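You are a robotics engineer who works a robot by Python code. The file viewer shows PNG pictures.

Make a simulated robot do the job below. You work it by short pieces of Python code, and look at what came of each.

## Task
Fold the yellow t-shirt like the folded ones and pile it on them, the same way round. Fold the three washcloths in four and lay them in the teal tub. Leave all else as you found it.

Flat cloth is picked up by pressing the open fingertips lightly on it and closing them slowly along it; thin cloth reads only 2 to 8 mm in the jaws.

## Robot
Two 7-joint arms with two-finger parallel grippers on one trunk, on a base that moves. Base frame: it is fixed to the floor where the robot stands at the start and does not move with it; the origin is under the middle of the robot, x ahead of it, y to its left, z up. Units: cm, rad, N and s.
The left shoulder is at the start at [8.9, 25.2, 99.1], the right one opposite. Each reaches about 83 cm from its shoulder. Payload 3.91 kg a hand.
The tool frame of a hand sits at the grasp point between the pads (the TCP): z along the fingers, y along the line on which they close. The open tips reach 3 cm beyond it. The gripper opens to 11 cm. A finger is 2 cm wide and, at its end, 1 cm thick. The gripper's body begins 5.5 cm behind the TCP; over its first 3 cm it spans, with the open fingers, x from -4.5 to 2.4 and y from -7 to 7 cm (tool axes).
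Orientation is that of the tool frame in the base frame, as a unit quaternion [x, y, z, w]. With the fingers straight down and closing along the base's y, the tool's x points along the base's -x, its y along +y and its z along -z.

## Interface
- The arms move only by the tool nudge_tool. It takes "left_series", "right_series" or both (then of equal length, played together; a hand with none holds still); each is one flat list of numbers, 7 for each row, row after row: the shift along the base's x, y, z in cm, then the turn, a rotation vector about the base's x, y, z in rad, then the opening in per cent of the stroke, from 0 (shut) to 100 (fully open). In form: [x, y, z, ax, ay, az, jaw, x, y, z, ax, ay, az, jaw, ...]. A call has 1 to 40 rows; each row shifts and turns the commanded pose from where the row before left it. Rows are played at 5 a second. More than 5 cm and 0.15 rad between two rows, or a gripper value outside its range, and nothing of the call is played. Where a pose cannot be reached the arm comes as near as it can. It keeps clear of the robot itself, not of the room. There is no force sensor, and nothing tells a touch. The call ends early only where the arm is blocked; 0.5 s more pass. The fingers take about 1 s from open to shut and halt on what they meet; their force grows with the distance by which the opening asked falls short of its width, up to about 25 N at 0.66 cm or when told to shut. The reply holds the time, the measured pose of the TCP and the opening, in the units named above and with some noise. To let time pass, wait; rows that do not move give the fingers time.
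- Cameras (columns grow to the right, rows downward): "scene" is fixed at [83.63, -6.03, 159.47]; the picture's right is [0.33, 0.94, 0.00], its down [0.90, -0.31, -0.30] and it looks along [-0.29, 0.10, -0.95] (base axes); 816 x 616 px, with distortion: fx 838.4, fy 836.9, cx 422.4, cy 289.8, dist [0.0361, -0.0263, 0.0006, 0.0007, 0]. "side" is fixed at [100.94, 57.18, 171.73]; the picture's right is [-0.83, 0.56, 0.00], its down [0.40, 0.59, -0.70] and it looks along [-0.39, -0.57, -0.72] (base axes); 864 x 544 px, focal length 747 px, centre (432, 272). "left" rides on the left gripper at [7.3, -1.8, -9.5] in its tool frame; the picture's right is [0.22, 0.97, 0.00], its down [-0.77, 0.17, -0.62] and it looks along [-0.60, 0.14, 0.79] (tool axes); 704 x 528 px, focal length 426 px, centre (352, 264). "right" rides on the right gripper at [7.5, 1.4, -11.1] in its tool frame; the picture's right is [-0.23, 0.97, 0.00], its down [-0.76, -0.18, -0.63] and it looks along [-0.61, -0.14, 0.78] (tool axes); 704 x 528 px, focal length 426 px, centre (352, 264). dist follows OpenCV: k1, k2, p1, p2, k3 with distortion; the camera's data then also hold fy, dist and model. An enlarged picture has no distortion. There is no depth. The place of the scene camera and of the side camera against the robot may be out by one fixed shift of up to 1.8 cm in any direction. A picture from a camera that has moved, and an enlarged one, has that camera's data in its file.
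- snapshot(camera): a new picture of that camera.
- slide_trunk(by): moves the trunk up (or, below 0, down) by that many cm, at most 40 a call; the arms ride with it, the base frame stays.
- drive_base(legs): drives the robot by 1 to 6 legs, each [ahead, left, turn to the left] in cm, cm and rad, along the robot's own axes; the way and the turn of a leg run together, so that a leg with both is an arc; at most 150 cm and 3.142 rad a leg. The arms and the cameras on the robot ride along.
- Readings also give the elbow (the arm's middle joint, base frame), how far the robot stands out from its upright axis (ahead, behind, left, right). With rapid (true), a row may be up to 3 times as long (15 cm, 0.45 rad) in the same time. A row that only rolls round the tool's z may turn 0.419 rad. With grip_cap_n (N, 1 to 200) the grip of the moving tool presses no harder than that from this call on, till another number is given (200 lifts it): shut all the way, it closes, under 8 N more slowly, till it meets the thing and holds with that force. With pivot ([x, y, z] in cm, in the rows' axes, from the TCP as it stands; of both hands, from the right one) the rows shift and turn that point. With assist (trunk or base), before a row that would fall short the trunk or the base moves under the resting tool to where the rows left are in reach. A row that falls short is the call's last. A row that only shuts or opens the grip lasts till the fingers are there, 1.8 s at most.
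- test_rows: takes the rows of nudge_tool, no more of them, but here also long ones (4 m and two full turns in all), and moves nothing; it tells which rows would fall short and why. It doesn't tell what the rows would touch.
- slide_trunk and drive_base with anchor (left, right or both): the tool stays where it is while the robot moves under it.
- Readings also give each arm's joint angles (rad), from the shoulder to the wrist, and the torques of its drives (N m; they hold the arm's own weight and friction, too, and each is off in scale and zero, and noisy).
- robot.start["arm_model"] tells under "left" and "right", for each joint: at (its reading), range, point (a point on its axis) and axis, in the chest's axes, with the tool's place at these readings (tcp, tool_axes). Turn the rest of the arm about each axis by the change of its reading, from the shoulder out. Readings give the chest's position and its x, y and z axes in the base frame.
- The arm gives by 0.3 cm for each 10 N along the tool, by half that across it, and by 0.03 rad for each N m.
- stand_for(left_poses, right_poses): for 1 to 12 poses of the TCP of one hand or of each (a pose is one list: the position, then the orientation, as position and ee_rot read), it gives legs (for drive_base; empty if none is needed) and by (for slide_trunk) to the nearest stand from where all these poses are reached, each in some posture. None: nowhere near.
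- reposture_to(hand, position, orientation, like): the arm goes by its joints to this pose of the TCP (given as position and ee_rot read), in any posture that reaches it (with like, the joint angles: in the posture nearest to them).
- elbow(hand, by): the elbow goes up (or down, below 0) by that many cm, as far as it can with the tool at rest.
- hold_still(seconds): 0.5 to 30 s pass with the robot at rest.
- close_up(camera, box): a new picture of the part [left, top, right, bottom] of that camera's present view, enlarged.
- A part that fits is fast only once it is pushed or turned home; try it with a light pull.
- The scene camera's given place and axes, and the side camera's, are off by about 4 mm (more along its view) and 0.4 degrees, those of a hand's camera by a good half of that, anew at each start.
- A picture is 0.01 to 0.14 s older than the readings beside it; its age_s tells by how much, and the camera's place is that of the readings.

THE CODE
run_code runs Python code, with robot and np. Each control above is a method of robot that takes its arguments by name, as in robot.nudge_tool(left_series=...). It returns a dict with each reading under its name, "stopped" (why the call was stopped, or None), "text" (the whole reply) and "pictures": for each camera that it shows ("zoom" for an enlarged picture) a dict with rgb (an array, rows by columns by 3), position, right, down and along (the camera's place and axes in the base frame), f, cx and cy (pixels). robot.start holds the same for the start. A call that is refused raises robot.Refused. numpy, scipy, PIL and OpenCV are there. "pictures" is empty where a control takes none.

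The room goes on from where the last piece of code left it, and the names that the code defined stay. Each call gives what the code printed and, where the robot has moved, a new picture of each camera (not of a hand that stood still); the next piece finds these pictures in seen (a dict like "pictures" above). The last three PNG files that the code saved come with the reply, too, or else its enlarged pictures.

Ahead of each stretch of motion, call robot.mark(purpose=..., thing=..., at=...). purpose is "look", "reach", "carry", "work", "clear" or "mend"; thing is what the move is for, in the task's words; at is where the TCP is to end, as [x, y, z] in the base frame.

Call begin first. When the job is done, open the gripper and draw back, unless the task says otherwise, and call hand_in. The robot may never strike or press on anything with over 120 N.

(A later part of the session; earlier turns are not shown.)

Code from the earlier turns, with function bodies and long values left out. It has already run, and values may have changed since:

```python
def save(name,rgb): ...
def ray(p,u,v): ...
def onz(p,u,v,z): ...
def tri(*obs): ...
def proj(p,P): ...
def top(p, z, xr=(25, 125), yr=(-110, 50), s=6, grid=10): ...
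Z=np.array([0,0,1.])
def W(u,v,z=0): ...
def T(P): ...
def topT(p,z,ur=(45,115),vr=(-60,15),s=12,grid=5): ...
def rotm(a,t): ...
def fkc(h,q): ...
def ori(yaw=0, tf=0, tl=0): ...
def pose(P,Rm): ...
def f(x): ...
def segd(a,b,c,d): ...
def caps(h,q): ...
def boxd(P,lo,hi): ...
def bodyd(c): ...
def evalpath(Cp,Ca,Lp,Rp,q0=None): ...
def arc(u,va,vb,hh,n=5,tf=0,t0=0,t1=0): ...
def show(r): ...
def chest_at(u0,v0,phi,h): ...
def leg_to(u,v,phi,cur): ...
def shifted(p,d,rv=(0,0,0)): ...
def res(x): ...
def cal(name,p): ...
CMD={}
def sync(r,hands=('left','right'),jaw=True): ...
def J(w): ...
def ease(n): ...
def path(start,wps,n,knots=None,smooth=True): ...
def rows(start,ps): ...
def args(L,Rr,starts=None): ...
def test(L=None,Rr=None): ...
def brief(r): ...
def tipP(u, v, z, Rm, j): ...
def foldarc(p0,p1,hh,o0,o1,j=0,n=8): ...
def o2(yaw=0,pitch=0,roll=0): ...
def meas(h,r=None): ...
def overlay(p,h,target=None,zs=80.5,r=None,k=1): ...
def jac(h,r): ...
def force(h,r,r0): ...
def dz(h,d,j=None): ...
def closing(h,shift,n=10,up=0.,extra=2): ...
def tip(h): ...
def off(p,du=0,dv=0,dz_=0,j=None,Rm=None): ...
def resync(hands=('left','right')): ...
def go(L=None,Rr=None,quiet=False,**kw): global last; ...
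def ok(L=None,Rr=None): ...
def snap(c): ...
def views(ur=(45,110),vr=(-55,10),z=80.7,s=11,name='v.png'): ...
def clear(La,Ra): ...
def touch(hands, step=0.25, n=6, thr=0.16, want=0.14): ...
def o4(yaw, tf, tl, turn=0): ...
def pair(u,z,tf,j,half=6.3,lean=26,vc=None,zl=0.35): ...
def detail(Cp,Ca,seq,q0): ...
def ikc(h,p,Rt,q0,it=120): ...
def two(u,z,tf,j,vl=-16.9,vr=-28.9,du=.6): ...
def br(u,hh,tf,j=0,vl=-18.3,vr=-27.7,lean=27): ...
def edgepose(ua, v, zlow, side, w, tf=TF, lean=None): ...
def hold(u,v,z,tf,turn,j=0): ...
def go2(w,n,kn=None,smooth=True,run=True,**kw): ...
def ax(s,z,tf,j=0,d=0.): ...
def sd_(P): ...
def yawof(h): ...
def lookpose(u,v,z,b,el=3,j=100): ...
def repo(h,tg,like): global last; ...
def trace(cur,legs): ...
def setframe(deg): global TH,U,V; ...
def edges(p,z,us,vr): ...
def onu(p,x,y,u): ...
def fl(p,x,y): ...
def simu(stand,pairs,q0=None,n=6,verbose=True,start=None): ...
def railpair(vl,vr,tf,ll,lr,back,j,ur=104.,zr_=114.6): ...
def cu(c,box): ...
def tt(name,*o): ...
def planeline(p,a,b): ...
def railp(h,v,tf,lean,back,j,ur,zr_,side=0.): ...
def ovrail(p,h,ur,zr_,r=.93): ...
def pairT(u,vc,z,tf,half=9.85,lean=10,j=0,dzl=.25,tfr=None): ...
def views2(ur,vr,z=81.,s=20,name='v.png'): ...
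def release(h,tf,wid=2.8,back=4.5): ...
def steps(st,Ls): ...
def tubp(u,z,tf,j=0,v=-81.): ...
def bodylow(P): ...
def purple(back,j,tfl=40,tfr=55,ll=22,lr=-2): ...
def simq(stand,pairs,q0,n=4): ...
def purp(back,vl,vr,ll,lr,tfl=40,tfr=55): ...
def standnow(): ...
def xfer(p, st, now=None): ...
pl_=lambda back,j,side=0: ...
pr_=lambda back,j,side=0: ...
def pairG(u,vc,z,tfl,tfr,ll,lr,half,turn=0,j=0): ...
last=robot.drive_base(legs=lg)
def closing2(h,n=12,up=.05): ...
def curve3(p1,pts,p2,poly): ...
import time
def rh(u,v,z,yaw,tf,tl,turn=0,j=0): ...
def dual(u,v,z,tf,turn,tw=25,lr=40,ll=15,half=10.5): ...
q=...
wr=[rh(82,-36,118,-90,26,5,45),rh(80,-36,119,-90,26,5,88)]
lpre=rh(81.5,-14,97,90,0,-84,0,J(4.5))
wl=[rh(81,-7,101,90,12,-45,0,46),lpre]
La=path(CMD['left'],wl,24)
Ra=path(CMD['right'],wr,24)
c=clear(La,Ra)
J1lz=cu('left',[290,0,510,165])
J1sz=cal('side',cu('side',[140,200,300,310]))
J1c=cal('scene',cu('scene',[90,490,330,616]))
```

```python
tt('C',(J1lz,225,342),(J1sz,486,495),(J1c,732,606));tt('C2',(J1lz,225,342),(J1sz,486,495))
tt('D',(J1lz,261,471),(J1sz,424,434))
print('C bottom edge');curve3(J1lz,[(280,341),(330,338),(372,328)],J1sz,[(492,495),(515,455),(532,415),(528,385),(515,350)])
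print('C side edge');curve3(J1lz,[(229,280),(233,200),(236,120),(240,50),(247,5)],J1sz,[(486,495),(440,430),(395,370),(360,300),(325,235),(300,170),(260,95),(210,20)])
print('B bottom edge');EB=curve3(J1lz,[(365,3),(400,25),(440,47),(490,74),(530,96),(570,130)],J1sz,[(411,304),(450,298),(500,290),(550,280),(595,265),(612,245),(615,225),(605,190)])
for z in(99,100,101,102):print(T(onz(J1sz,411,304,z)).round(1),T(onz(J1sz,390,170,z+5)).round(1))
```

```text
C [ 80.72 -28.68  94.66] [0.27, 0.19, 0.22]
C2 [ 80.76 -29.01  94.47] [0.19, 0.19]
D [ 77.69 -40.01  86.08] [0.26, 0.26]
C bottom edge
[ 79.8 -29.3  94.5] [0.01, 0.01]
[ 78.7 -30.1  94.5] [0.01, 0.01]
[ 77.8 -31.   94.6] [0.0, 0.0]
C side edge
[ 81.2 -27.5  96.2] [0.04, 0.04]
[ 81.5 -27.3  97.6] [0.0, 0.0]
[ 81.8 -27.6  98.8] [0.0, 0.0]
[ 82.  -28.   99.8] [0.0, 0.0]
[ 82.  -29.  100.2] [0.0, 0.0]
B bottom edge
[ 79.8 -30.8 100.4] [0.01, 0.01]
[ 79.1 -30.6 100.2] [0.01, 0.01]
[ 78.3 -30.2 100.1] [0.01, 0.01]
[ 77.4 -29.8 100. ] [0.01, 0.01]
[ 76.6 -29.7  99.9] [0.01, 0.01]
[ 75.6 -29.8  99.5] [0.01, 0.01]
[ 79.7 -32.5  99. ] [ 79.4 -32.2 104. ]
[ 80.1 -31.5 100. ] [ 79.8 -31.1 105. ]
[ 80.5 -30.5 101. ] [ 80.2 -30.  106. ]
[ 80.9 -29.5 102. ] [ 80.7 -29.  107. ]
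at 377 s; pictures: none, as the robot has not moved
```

```python
br=rh(77,-34,119,-90,26,5,113)
lp=rh(78.3,-21.5,97.6,90,0,-84,-25,J(4.0))
La=path(CMD['left'],[lp],14);Ra=path(CMD['right'],[br],14)
c=clear(La,Ra);print(c);simu(None,[(lp,br),(rh(74.7,-29.9,97,90,0,-84,-25),None)])
if c[0]<.3 and ok(La,Ra):
    go(La,Ra);print(T(last['left_elbow']),last['right_joint angles'],last['left_joint angles'])
    time.sleep(3);snap('left');time.sleep(2)
    K1l=snap('left');K1s=cal('side',cu('side',[170,200,330,310]));K1c=cal('scene',cu('scene',[170,436,410,616]))
    save('a.png',overlay(K1l,'left',zs=97));save('b.png',K1s['rgb']);save('c.png',K1c['rgb'])
```

```text
(0.0, 28.1, 20.2, 1.28, 1.98)
0 err 0.0 arms 28.1 body 20.2 w6 1.98 minElbV -62 EL [63. 16. 99.] ER [ 64. -60. 121.] q4 1.28 1.41 q7 -1.5 -2.4
1 err 0.0 arms 23.0 body 20.5 w6 1.98 minElbV -60 EL [63. 13. 98.] ER [ 64. -60. 121.] q4 1.36 1.41 q7 -1.4 -2.4
t 380.1 stopped None
left T [ 79.53 -18.67  97.94] err [-0.03  0.13  0.03] rot 0.004 w 4.06 tq [18.09, 0.96, 7.68, 4.43, 1.17, -0.03, 0.02]
right T [ 77.76 -35.07 121.67] err [ 0.    0.04 -0.02] rot 0.004 w 0.31 tq [24.66, -0.64, 5.91, -1.16, 0.48, -0.1, -0.05]
[62.42 16.51 99.29] [2.238, 0.585, -1.227, 1.407, -0.965, 1.892, -2.489] [1.4, 0.414, -1.03, 1.285, -0.724, 1.311, -1.466]
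at 380 s; pictures: scene, right, left, side, a.png, b.png, c.png
```

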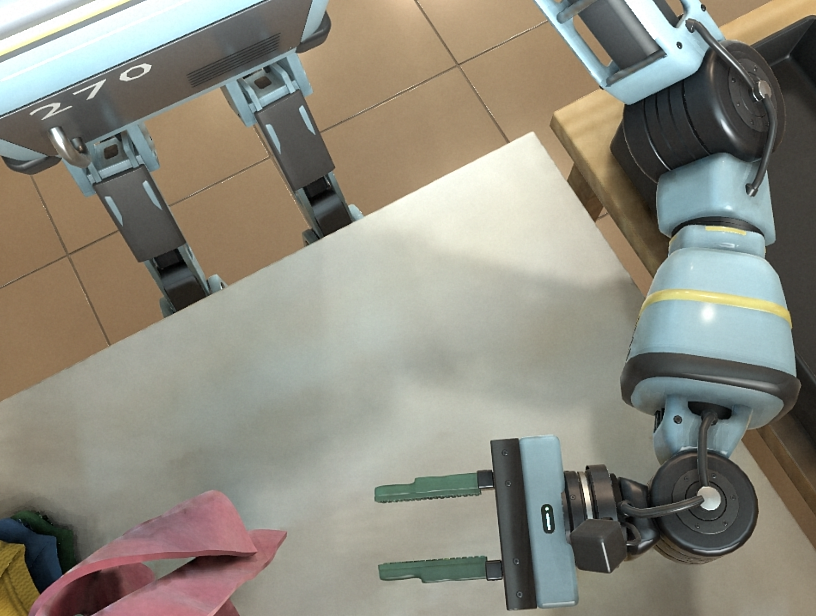

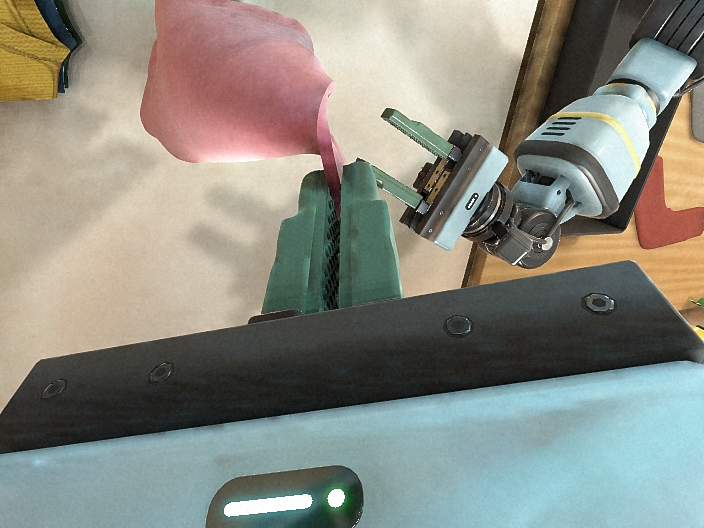

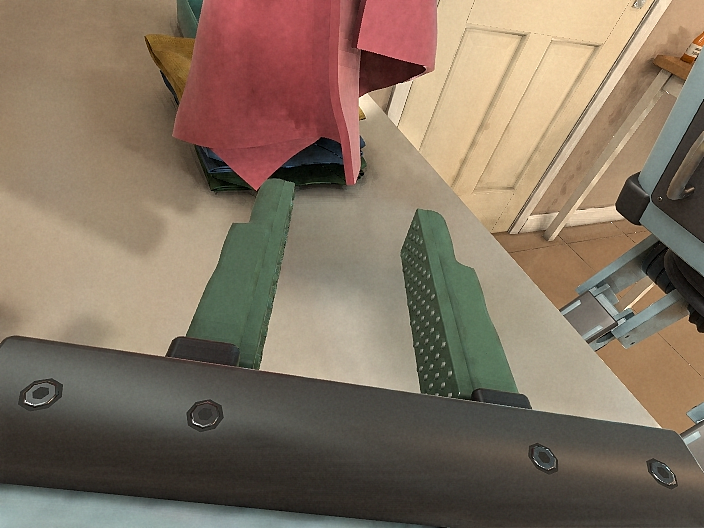

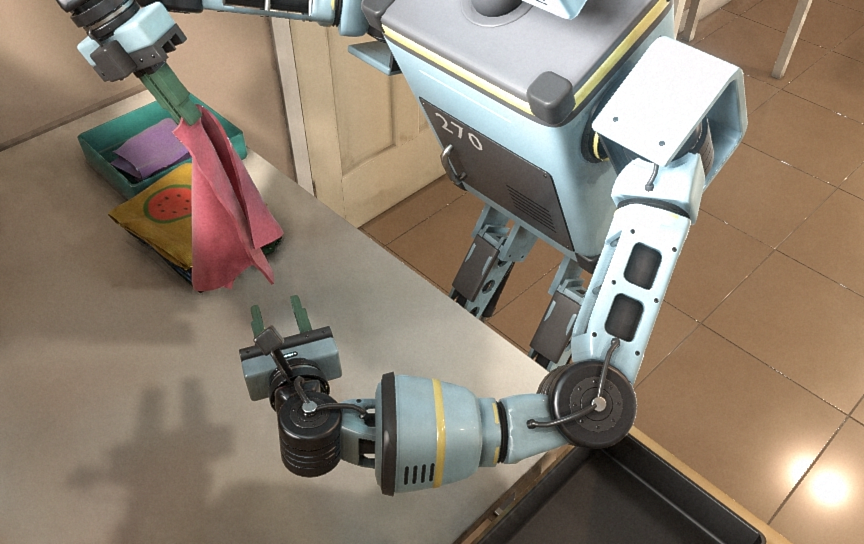

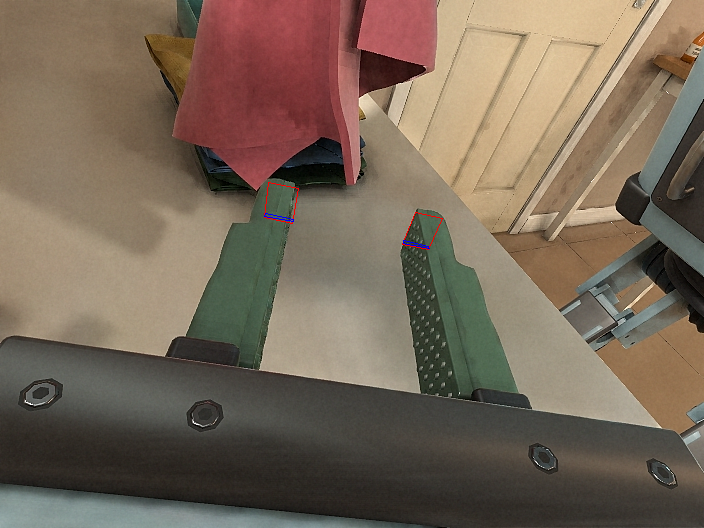

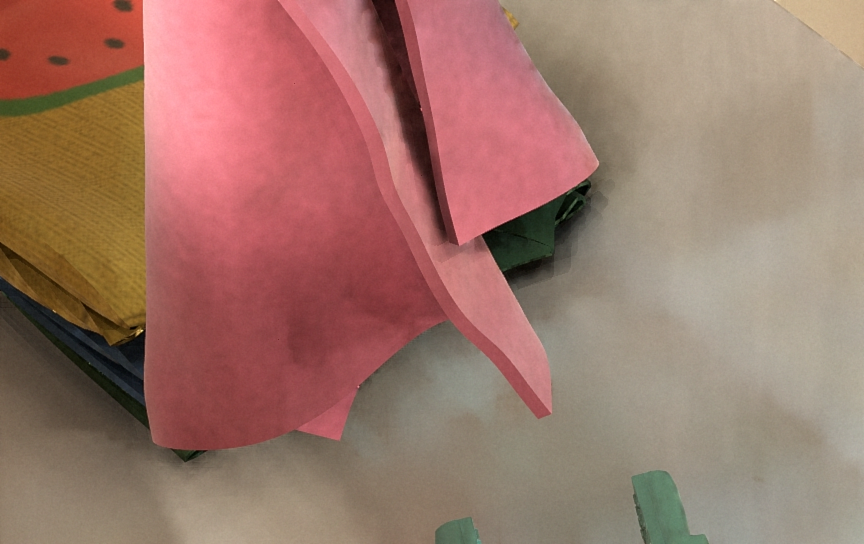

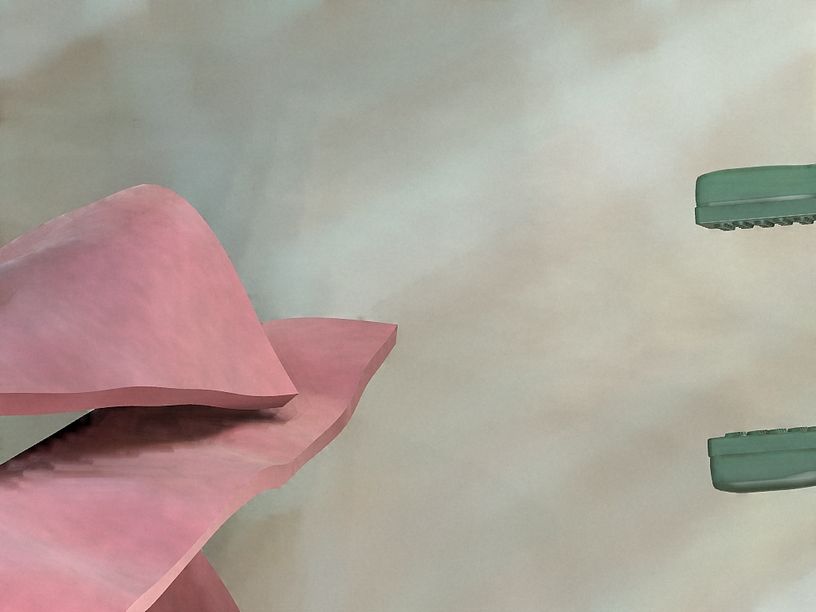

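```python
Cc=tt('C',(K1l,351,185),(K1c,396,331),(K1s,544,416));tt('C lc',(K1l,351,185),(K1c,396,331))
tt('B',(K1l,359,48),(K1c,292,402),(K1s,455,242))
EC=curve3(K1l,[(349,168),(346,145),(339,120),(335,95),(334,60)],K1c,[(396,331),(375,365),(357,393),(345,425),(315,452),(285,478),(250,497),(210,540),(150,600)])
EC2=curve3(K1c,[(375,365),(357,393),(345,425),(315,452),(285,478)],K1s,[(544,416),(515,383),(487,350),(455,318),(430,270),(395,205),(378,140),(350,85)])
print('bottom');curve3(K1c,[(360,322),(320,318),(275,320)],K1s,[(551,412),(550,370),(543,342),(520,300),(485,240)])
tt('tips',(K1c,697,220),(K1s,638,478));print(tip('left'),T(CMD['left'][1][:,1]))
```

```text
C [ 74.78 -27.33  94.57] [0.21, 0.2, 0.13]
C lc [ 74.78 -27.31  94.46] [0.19, 0.19]
B [ 75.44 -28.92 100.74] [0.11, 0.08, 0.16]
[ 75.1 -27.8  95.2] [0.0, 0.0]
[ 75.4 -28.   96.4] [0.01, 0.01]
[ 75.9 -28.4  97.5] [0.0, 0.0]
[ 76.2 -28.7  98.6] [0.01, 0.01]
[ 76.5 -29.  100. ] [0.0, 0.0]
[ 75.2 -27.7  96. ] [0.01, 0.01]
[ 75.6 -28.1  97.4] [0.01, 0.01]
[ 76.2 -28.4  98.8] [0.0, 0.0]
[ 76.5 -28.8 101.3] [0.0, 0.0]
[ 77.  -28.7 106. ] [0.0, 0.0]
bottom
[ 74.2 -27.7  95.5] [0.0, 0.0]
[ 73.8 -28.3  95.9] [0.02, 0.02]
[ 73.2 -29.4  94.6] [0.04, 0.04]
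tips [ 76.08 -20.32  98.7 ] [0.01, 0.01]
[ 78.3 -21.5  97.6] [-0.91  0.42  0.  ]
at 380 s; pictures: none, as the robot has not moved
```

```python
g=rh(74.75,-30.6,97.0,90,0,-84,-25,J(3.4))
La=path(CMD['left'],[g],10)
La+=[(g[0]+[0,0,.02*(k%2)],g[1],g[2]*(1-k/5)) for k in range(1,6)]+[(g[0],g[1],0)]
robot.mark(purpose='reach',thing='red washcloth',at=[float(x) for x in g[0]])
if ok(La,None):
    go(La,None)
    save('b.png',cu('side',[170,200,330,310])['rgb']);save('c.png',cu('scene',[170,436,410,616])['rgb'])
```

```text
t 384.9 stopped None
left T [ 75.94 -27.81  97.34] err [-0.07  0.08  0.03] rot 0.002 w 0.31 tq [17.26, -1.25, 7.96, 4.81, 1.1, -0.11, 0.04]
right T [ 77.76 -35.05 121.67] err [ 0.01  0.06 -0.02] rot 0.003 w 0.31 tq [25.07, -0.5, 5.79, -1.02, 0.44, -0.15, -0.04]
at 385 s; pictures: scene, left, side, b.png, c.png
```

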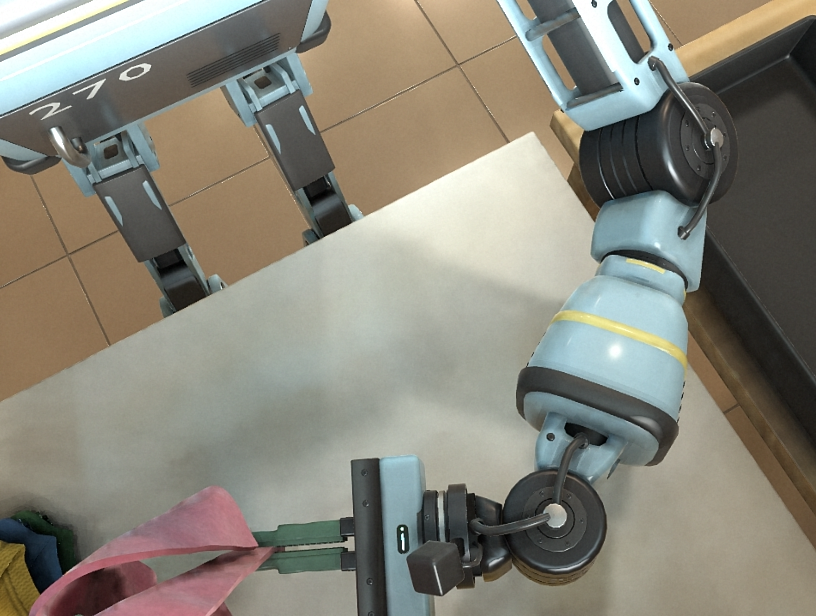

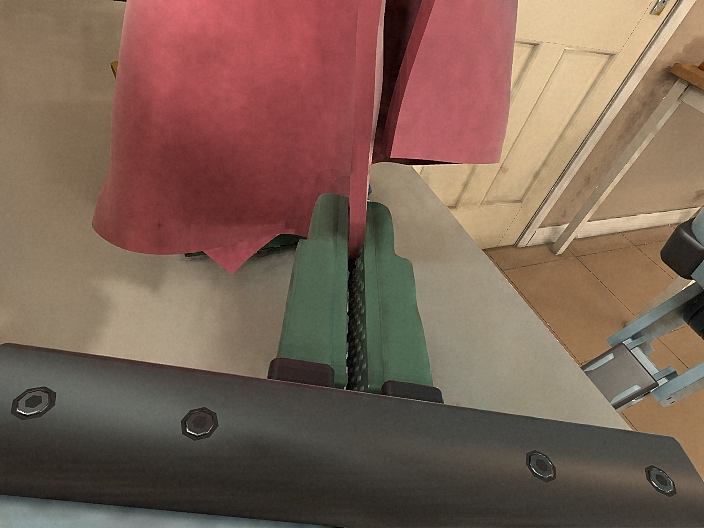

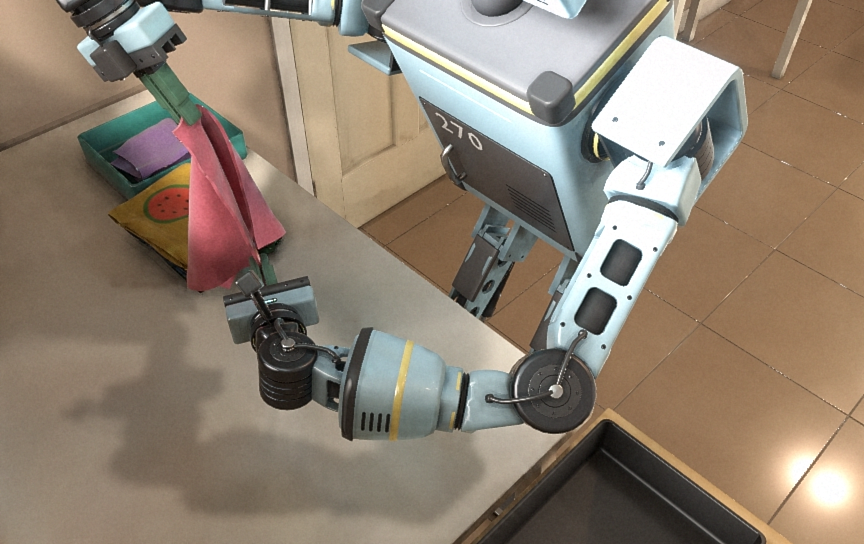

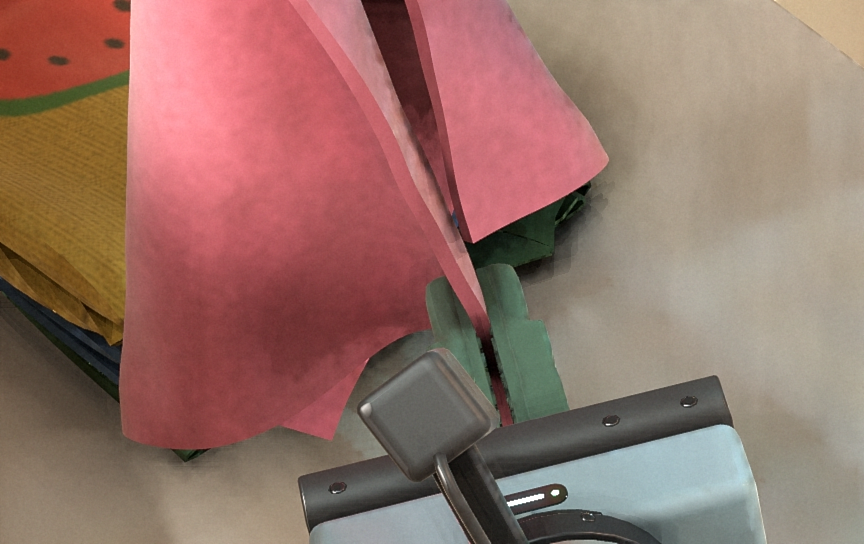

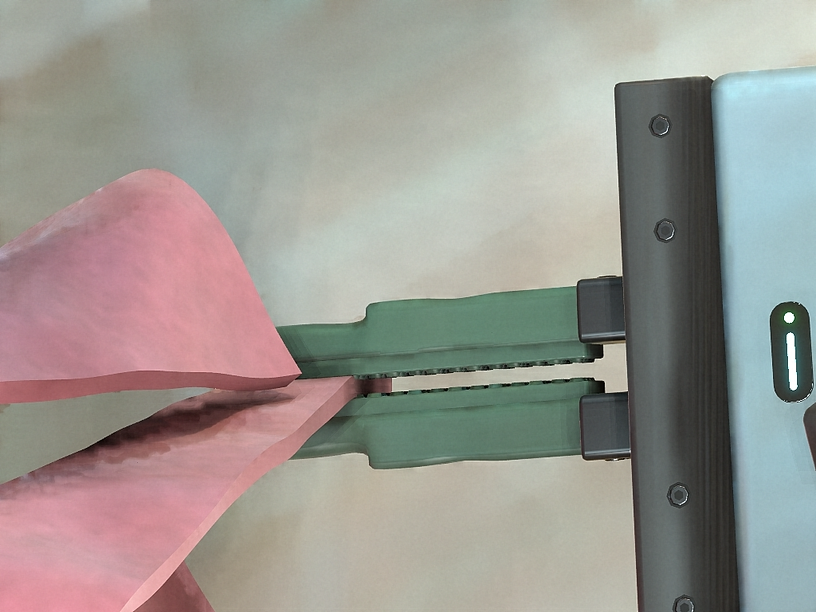

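```python
def dual(u,v,z,tf,turn,tw=45,lr=38,ll=10,half=11.0,tfr=None,dzr=0):
    s_=np.array([-np.sin(np.radians(turn)),np.cos(np.radians(turn))])*half
    Rr_=rotm(Z,np.radians(turn))@rotm(W(0,1),-np.radians(tf if tfr is None else tfr))@rotm(W(1,0),np.radians(lr))@o4(90-tw,0,0)
    return tipP(u+s_[0],v+s_[1],z,o4(90,tf,-ll,turn),0),tipP(u-s_[0],v-s_[1],z+dzr,Rr_,0)
m1=(rh(77,-22,99,90,0,-60,-20),dual(77,-22,116,-5,-10,tw=58,lr=30)[1])
m2=(rh(79.5,-13.5,104,90,-3,-32,-14),dual(78.5,-21.5,112,-6,-10,tw=52,lr=35)[1])
sp=dual(80,-20,108,-5,-10)
print([round(float(np.linalg.norm(a[0]+3*a[1][:,2]-b[0]-3*b[1][:,2])),1) for a,b in(m1,m2,sp)])
q=simu(None,[m1,m2,sp,dual(83,-20,104,-5,-10),dual(72,-18,94,-8,-10),dual(64,-17,89,-10,-10),dual(71,-18,88,-18,-10,tw=65),dual(78,-19,83,-28,-10,tw=85,tfr=-5)])
print(np.round(q['left'],2),np.round(q['right'],2))
```

```text
[20.2, 20.7, 22.0]
0 err 0.0 arms 19.5 body 17.3 w6 1.83 minElbV -67 EL [ 64.  20. 106.] ER [ 60. -67. 121.] q4 1.58 1.82 q7 -1.1 -2.4
1 err 0.0 arms 16.7 body 17.9 w6 1.52 minElbV -68 EL [ 65.  22. 116.] ER [ 59. -68. 118.] q4 1.6 1.84 q7 -0.8 -2.5
2 err 0.0 arms 14.8 body 20.0 w6 1.71 minElbV -68 EL [ 66.  18. 123.] ER [ 59. -68. 115.] q4 1.44 1.86 q7 -0.7 -2.7
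3 err 0.0 arms 14.8 body 20.3 w6 1.70 minElbV -67 EL [ 67.  17. 121.] ER [ 60. -67. 113.] q4 1.33 1.76 q7 -0.8 -2.8
4 err 0.0 arms 14.8 body 18.2 w6 1.63 minElbV -70 EL [ 64.  24. 116.] ER [ 56. -70. 109.] q4 1.86 2.16 q7 -0.5 -2.6
5 err 0.0 arms 14.8 body 13.8 w6 1.46 minElbV -71 EL [ 62.  26. 113.] ER [ 53. -71. 107.] q4 2.13 2.38 q7 -0.4 -2.4
6 err 0.0 arms 14.0 body 15.3 w6 1.49 minElbV -71 EL [ 65.  22. 113.] ER [ 56. -69. 106.] q4 1.72 2.04 q7 -0.6 -2.4
7 err 0.0 arms 14.0 body 20.8 w6 1.64 minElbV -69 EL [ 67.  13. 109.] ER [ 57. -68. 105.] q4 1.08 1.86 q7 -0.9 -2.2
[ 1.81  0.32 -1.67  1.08 -1.24  1.64 -0.94] [ 1.52  0.84 -1.43  1.86 -1.55  0.88 -2.18]
at 385 s; pictures: none, as the robot has not moved
```

```python
w=[m1,m2,sp];kn=[0,.33,.66,1]
La=path(CMD['left'],[x[0] for x in w],24,kn);Ra=path(CMD['right'],[x[1] for x in w],24,kn)
d=[round(float(np.linalg.norm(l[0]+3*l[1][:,2]-r[0]-3*r[1][:,2])),1) for l,r in zip(La,Ra)];print(d,steps(CMD['left'],La))
robot.mark(purpose='work',thing='red washcloth',at=[float(x) for x in sp[0][0]])
if max(d)<22.5 and ok(La,Ra):
    go(La,Ra);print(last['right_joint angles'])
    time.sleep(2);snap('left');time.sleep(2)
    save('a.png',cu('side',[130,190,410,430])['rgb'])
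```

```text
[22.2, 22.1, 21.8, 21.6, 21.3, 21.0, 20.7, 20.5, 20.2, 20.1, 20.0, 20.0, 20.2, 20.4, 20.7, 20.9, 21.2, 21.4, 21.6, 21.8, 21.9, 21.9, 22.0, 22.0] (1.89, 0.086)
t 390.1 stopped None
left T [ 82.15  -8.59 110.97] err [-0.11  0.11  0.03] rot 0.005 w 0.28 tq [18.8, 0.24, 8.95, -0.9, 0.4, 0.08, 0.08]
right T [ 77.96 -32.65 110.33] err [-0.01  0.04 -0.03] rot 0.004 w 0.31 tq [21.85, 1.16, 6.97, -0.18, 0.25, -0.37, -0.01]
[1.913, 0.829, -1.175, 1.859, -1.222, 1.306, -2.693]
at 391 s; pictures: scene, right, left, side, a.png
```

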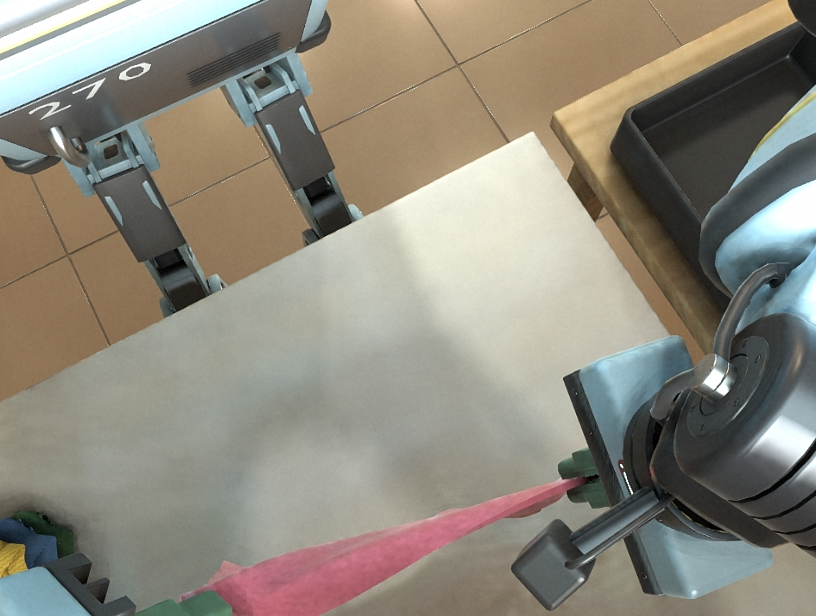

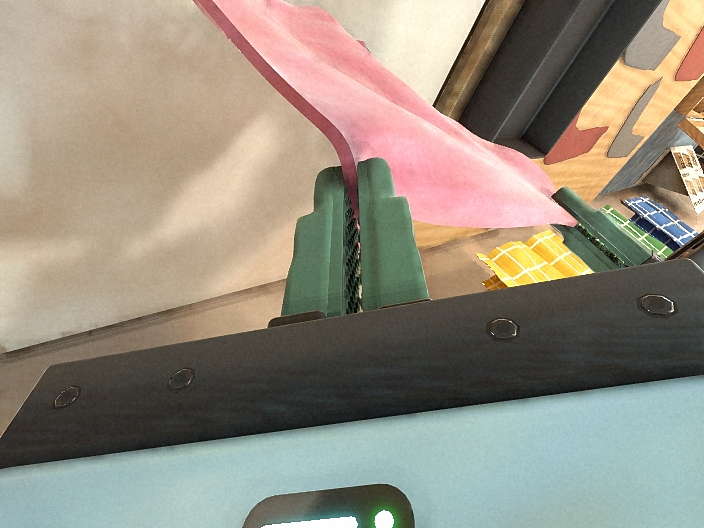

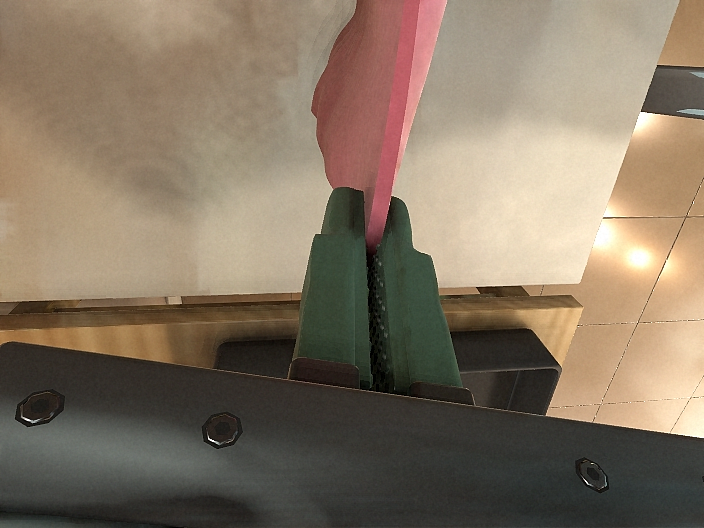

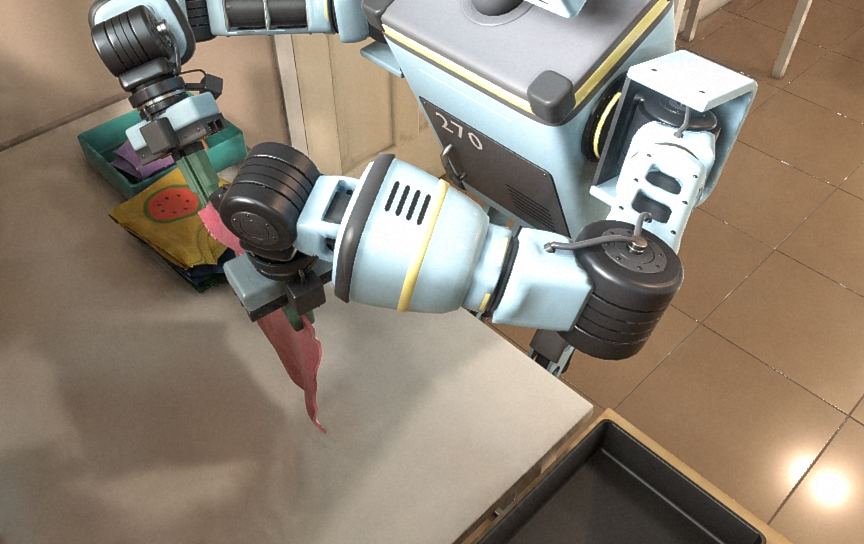

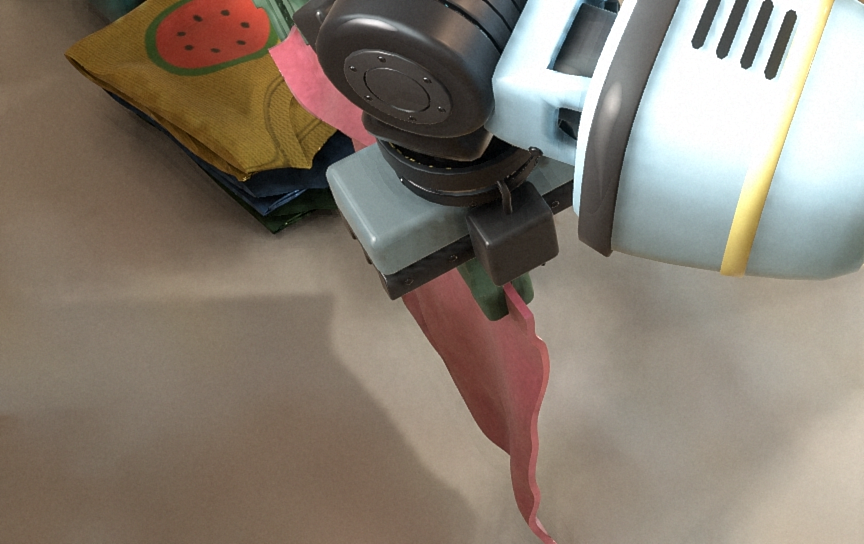

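```python
def vv(u): return -20-(u-80)*.1763
w=[dual(u,vv(u),z,tf,-10) for u,z,tf in((86,107.5,0),(85.5,104.5,0),(78.5,99,-3),(71,93.5,-7),(64.5,89.3,-10))]
kn=[0,.2,.32,.55,.78,1]
La=path(CMD['left'],[x[0] for x in w],26,kn);Ra=path(CMD['right'],[x[1] for x in w],26,kn)
c=clear(La,Ra);print(c);simu(None,w)
robot.mark(purpose='work',thing='red washcloth',at=[float(x) for x in w[-1][0][0]])
if c[0]<.3 and ok(La,Ra):
    go(La,Ra)
    views2((58,92),(-40,0),z=80.7,s=18)
```

```text
(0.0, 14.8, 14.2, 1.2, 1.72)
0 err 0.0 arms 14.8 body 19.2 w6 1.71 minElbV -67 EL [ 67.  15. 122.] ER [ 61. -66. 115.] q4 1.21 1.67 q7 -0.9 -2.9
1 err 0.0 arms 14.8 body 19.3 w6 1.66 minElbV -66 EL [ 67.  16. 121.] ER [ 60. -66. 114.] q4 1.28 1.71 q7 -0.8 -2.9
2 err 0.0 arms 14.8 body 20.3 w6 1.61 minElbV -69 EL [ 65.  20. 118.] ER [ 58. -69. 111.] q4 1.63 1.98 q7 -0.6 -2.7
3 err 0.0 arms 14.8 body 17.6 w6 1.53 minElbV -71 EL [ 64.  24. 115.] ER [ 55. -71. 109.] q4 1.91 2.21 q7 -0.5 -2.6
4 err 0.0 arms 14.8 body 14.2 w6 1.45 minElbV -71 EL [ 62.  26. 113.] ER [ 53. -71. 107.] q4 2.11 2.37 q7 -0.4 -2.4
t 396.6 stopped None
left T [66.93 -5.91 92.16] err [-0.07  0.1  -0.05] rot 0.003 w 0.28 tq [14.56, 0.42, 8.82, 1.43, 0.58, 0.06, 0.12]
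right T [ 62.69 -29.94  91.58] err [ 0.02  0.05 -0.05] rot 0.004 w 0.31 tq [16.02, 2.82, 5.44, 1.73, 0.38, -0.39, -0.05]
at 397 s; pictures: scene, right, left, side, v.png
```

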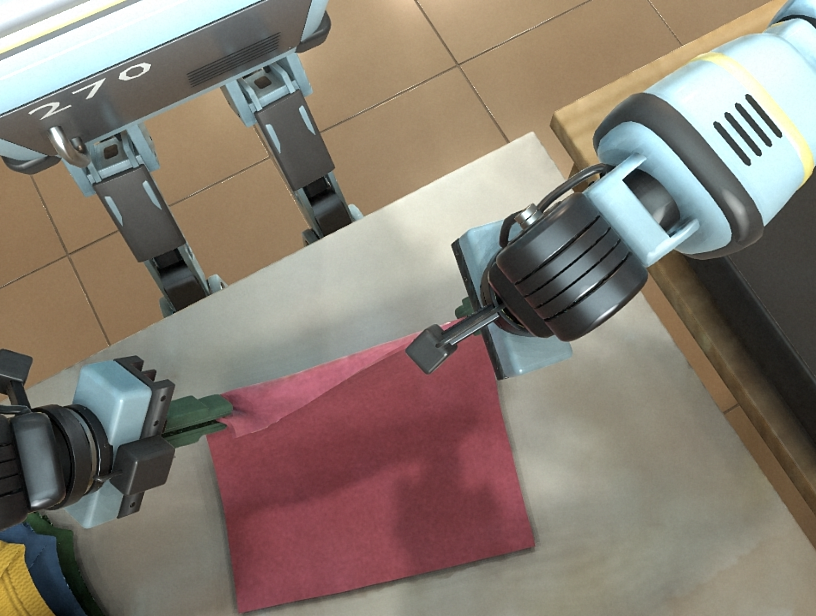

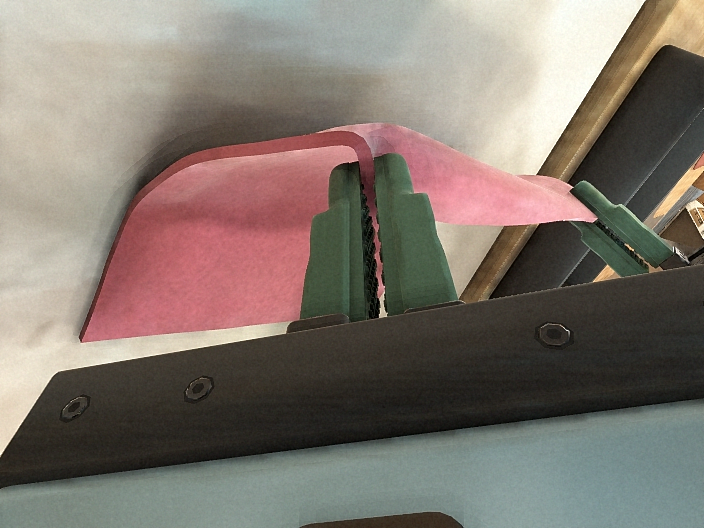

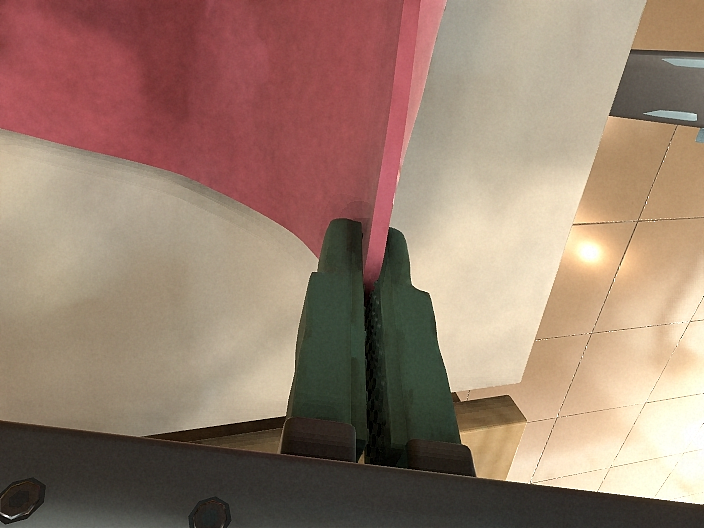

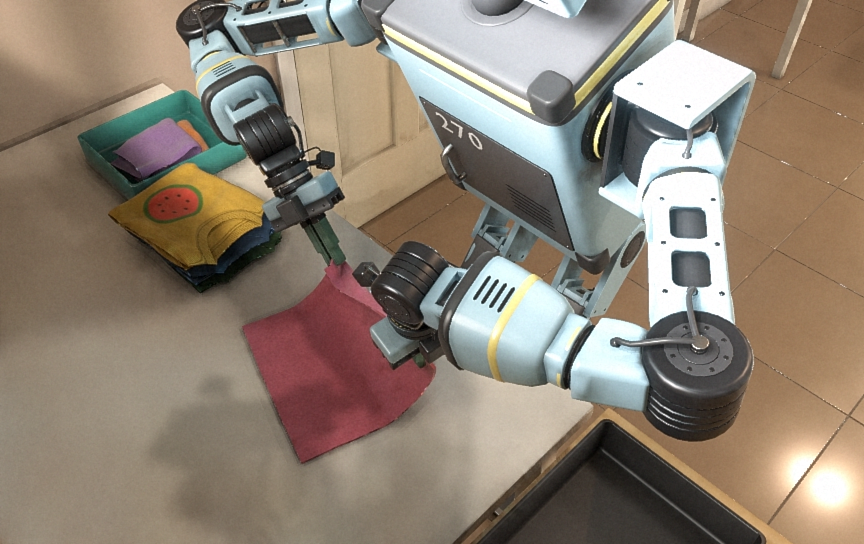

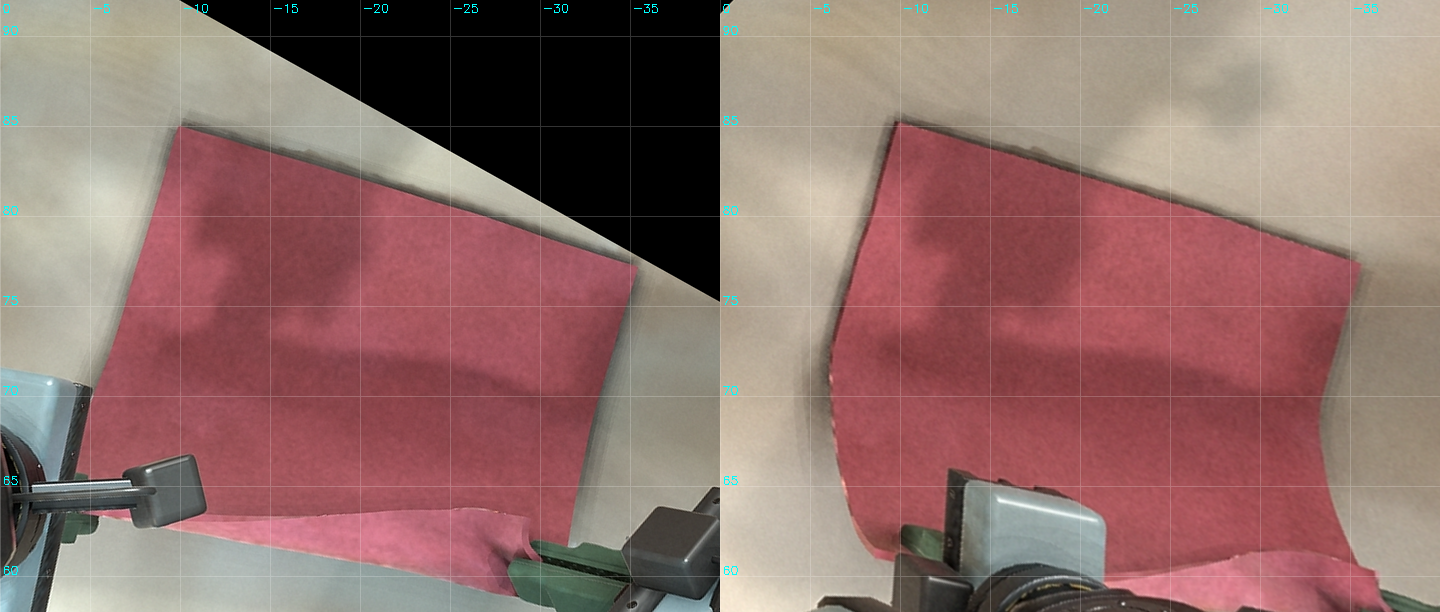

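```python
M1=cu('right',[490,140,670,275]);M2=cal('scene',cu('scene',[170,370,290,460]));M3=cal('side',cu('side',[290,225,410,300]))
save('a.png',M1['rgb']);save('b.png',M2['rgb']);save('c.png',M3['rgb'])
P,Rm,w_=meas('left')
print([ (zz,proj(M1,P+Rm@[1,0,3-zz]).round(0)) for zz in(0,1,2,3)])
```

```text
[(0, array([256., 253.])), (1, array([298., 290.])), (2, array([341., 328.])), (3, array([384., 367.]))]
at 397 s; pictures: a.png, b.png, c.png
```

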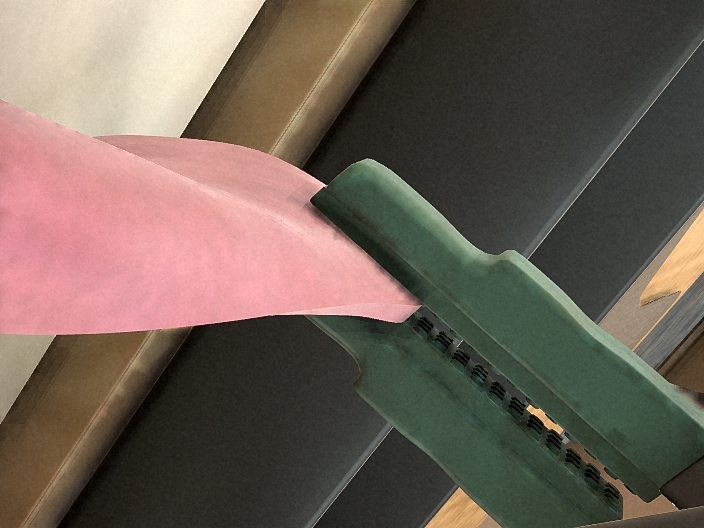

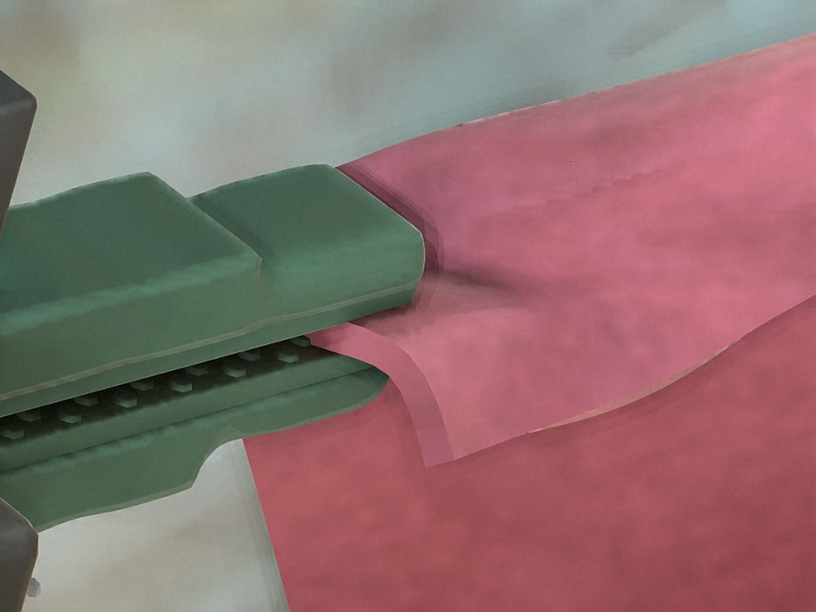

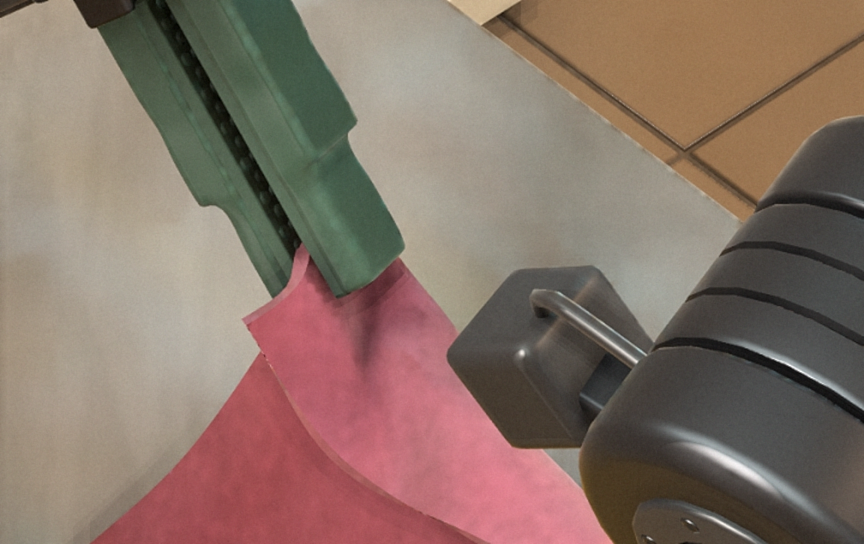

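```python
def ROr(turn,tf,lr,tw): return rotm(Z,np.radians(turn))@rotm(W(0,1),-np.radians(tf))@rotm(W(1,0),np.radians(lr))@o4(90-tw,0,0)
wl=[rh(73.5,-8.9,89.6,90,-16,-11,-14),rh(79.3,-11.1,86,90,-22,-13,-17),rh(81.75,-11.95,82.1,90,-22,-13,-17)]
wr=[tipP(67.2,-30.1,89.2,ROr(-14,-10,34,62),0),tipP(72.0,-32.1,85.6,ROr(-17,-6,29,80),0),tipP(74.45,-32.95,81.6,ROr(-17,-3,26,88),0)]
kn=[0,.38,.74,1]
La=path(CMD['left'],wl,18,kn);Ra=path(CMD['right'],wr,18,kn)
c=clear(La,Ra);print(c,[round(float(np.linalg.norm(l[0]+3*l[1][:,2]-r[0]-3*r[1][:,2])),1) for l,r in zip(La,Ra)]);simu(None,list(zip(wl,wr)))
robot.mark(purpose='work',thing='red washcloth',at=[float(x) for x in wl[-1][0]])
if c[0]<.3 and ok(La,Ra):
    go(La,Ra)
    views2((58,92),(-40,0),z=81.0,s=18)
```

```text
(0.0, 13.1, 14.4, 0.99, 1.6) [22.0, 22.0, 22.0, 22.0, 22.0, 22.1, 22.1, 22.1, 22.2, 22.2, 22.2, 22.2, 22.2, 22.2, 22.2, 22.2, 22.2, 22.2]
0 err 0.0 arms 14.1 body 14.8 w6 1.50 minElbV -71 EL [ 65.  21. 113.] ER [ 54. -71. 108.] q4 1.7 2.24 q7 -0.7 -2.2
1 err 0.0 arms 13.6 body 17.5 w6 1.60 minElbV -71 EL [ 68.  14. 111.] ER [ 55. -70. 107.] q4 1.23 2.09 q7 -0.9 -1.9
2 err 0.0 arms 13.1 body 19.7 w6 1.60 minElbV -69 EL [ 68.  10. 109.] ER [ 56. -68. 106.] q4 0.99 1.97 q7 -1.1 -1.8
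t 400.6 stopped None
left T [ 82.9  -11.51  84.78] err [-0.09  0.12 -0.03] rot 0.004 w 0.28 tq [20.86, 1.15, 6.94, 1.0, 0.35, 0.35, 0.12]
right T [ 74.2  -34.11  84.22] err [-0.    0.14 -0.07] rot 0.004 w 0.31 tq [19.92, 3.54, 5.9, 1.41, 0.19, 0.0, 0.04]
at 401 s; pictures: scene, right, left, side, v.png
```

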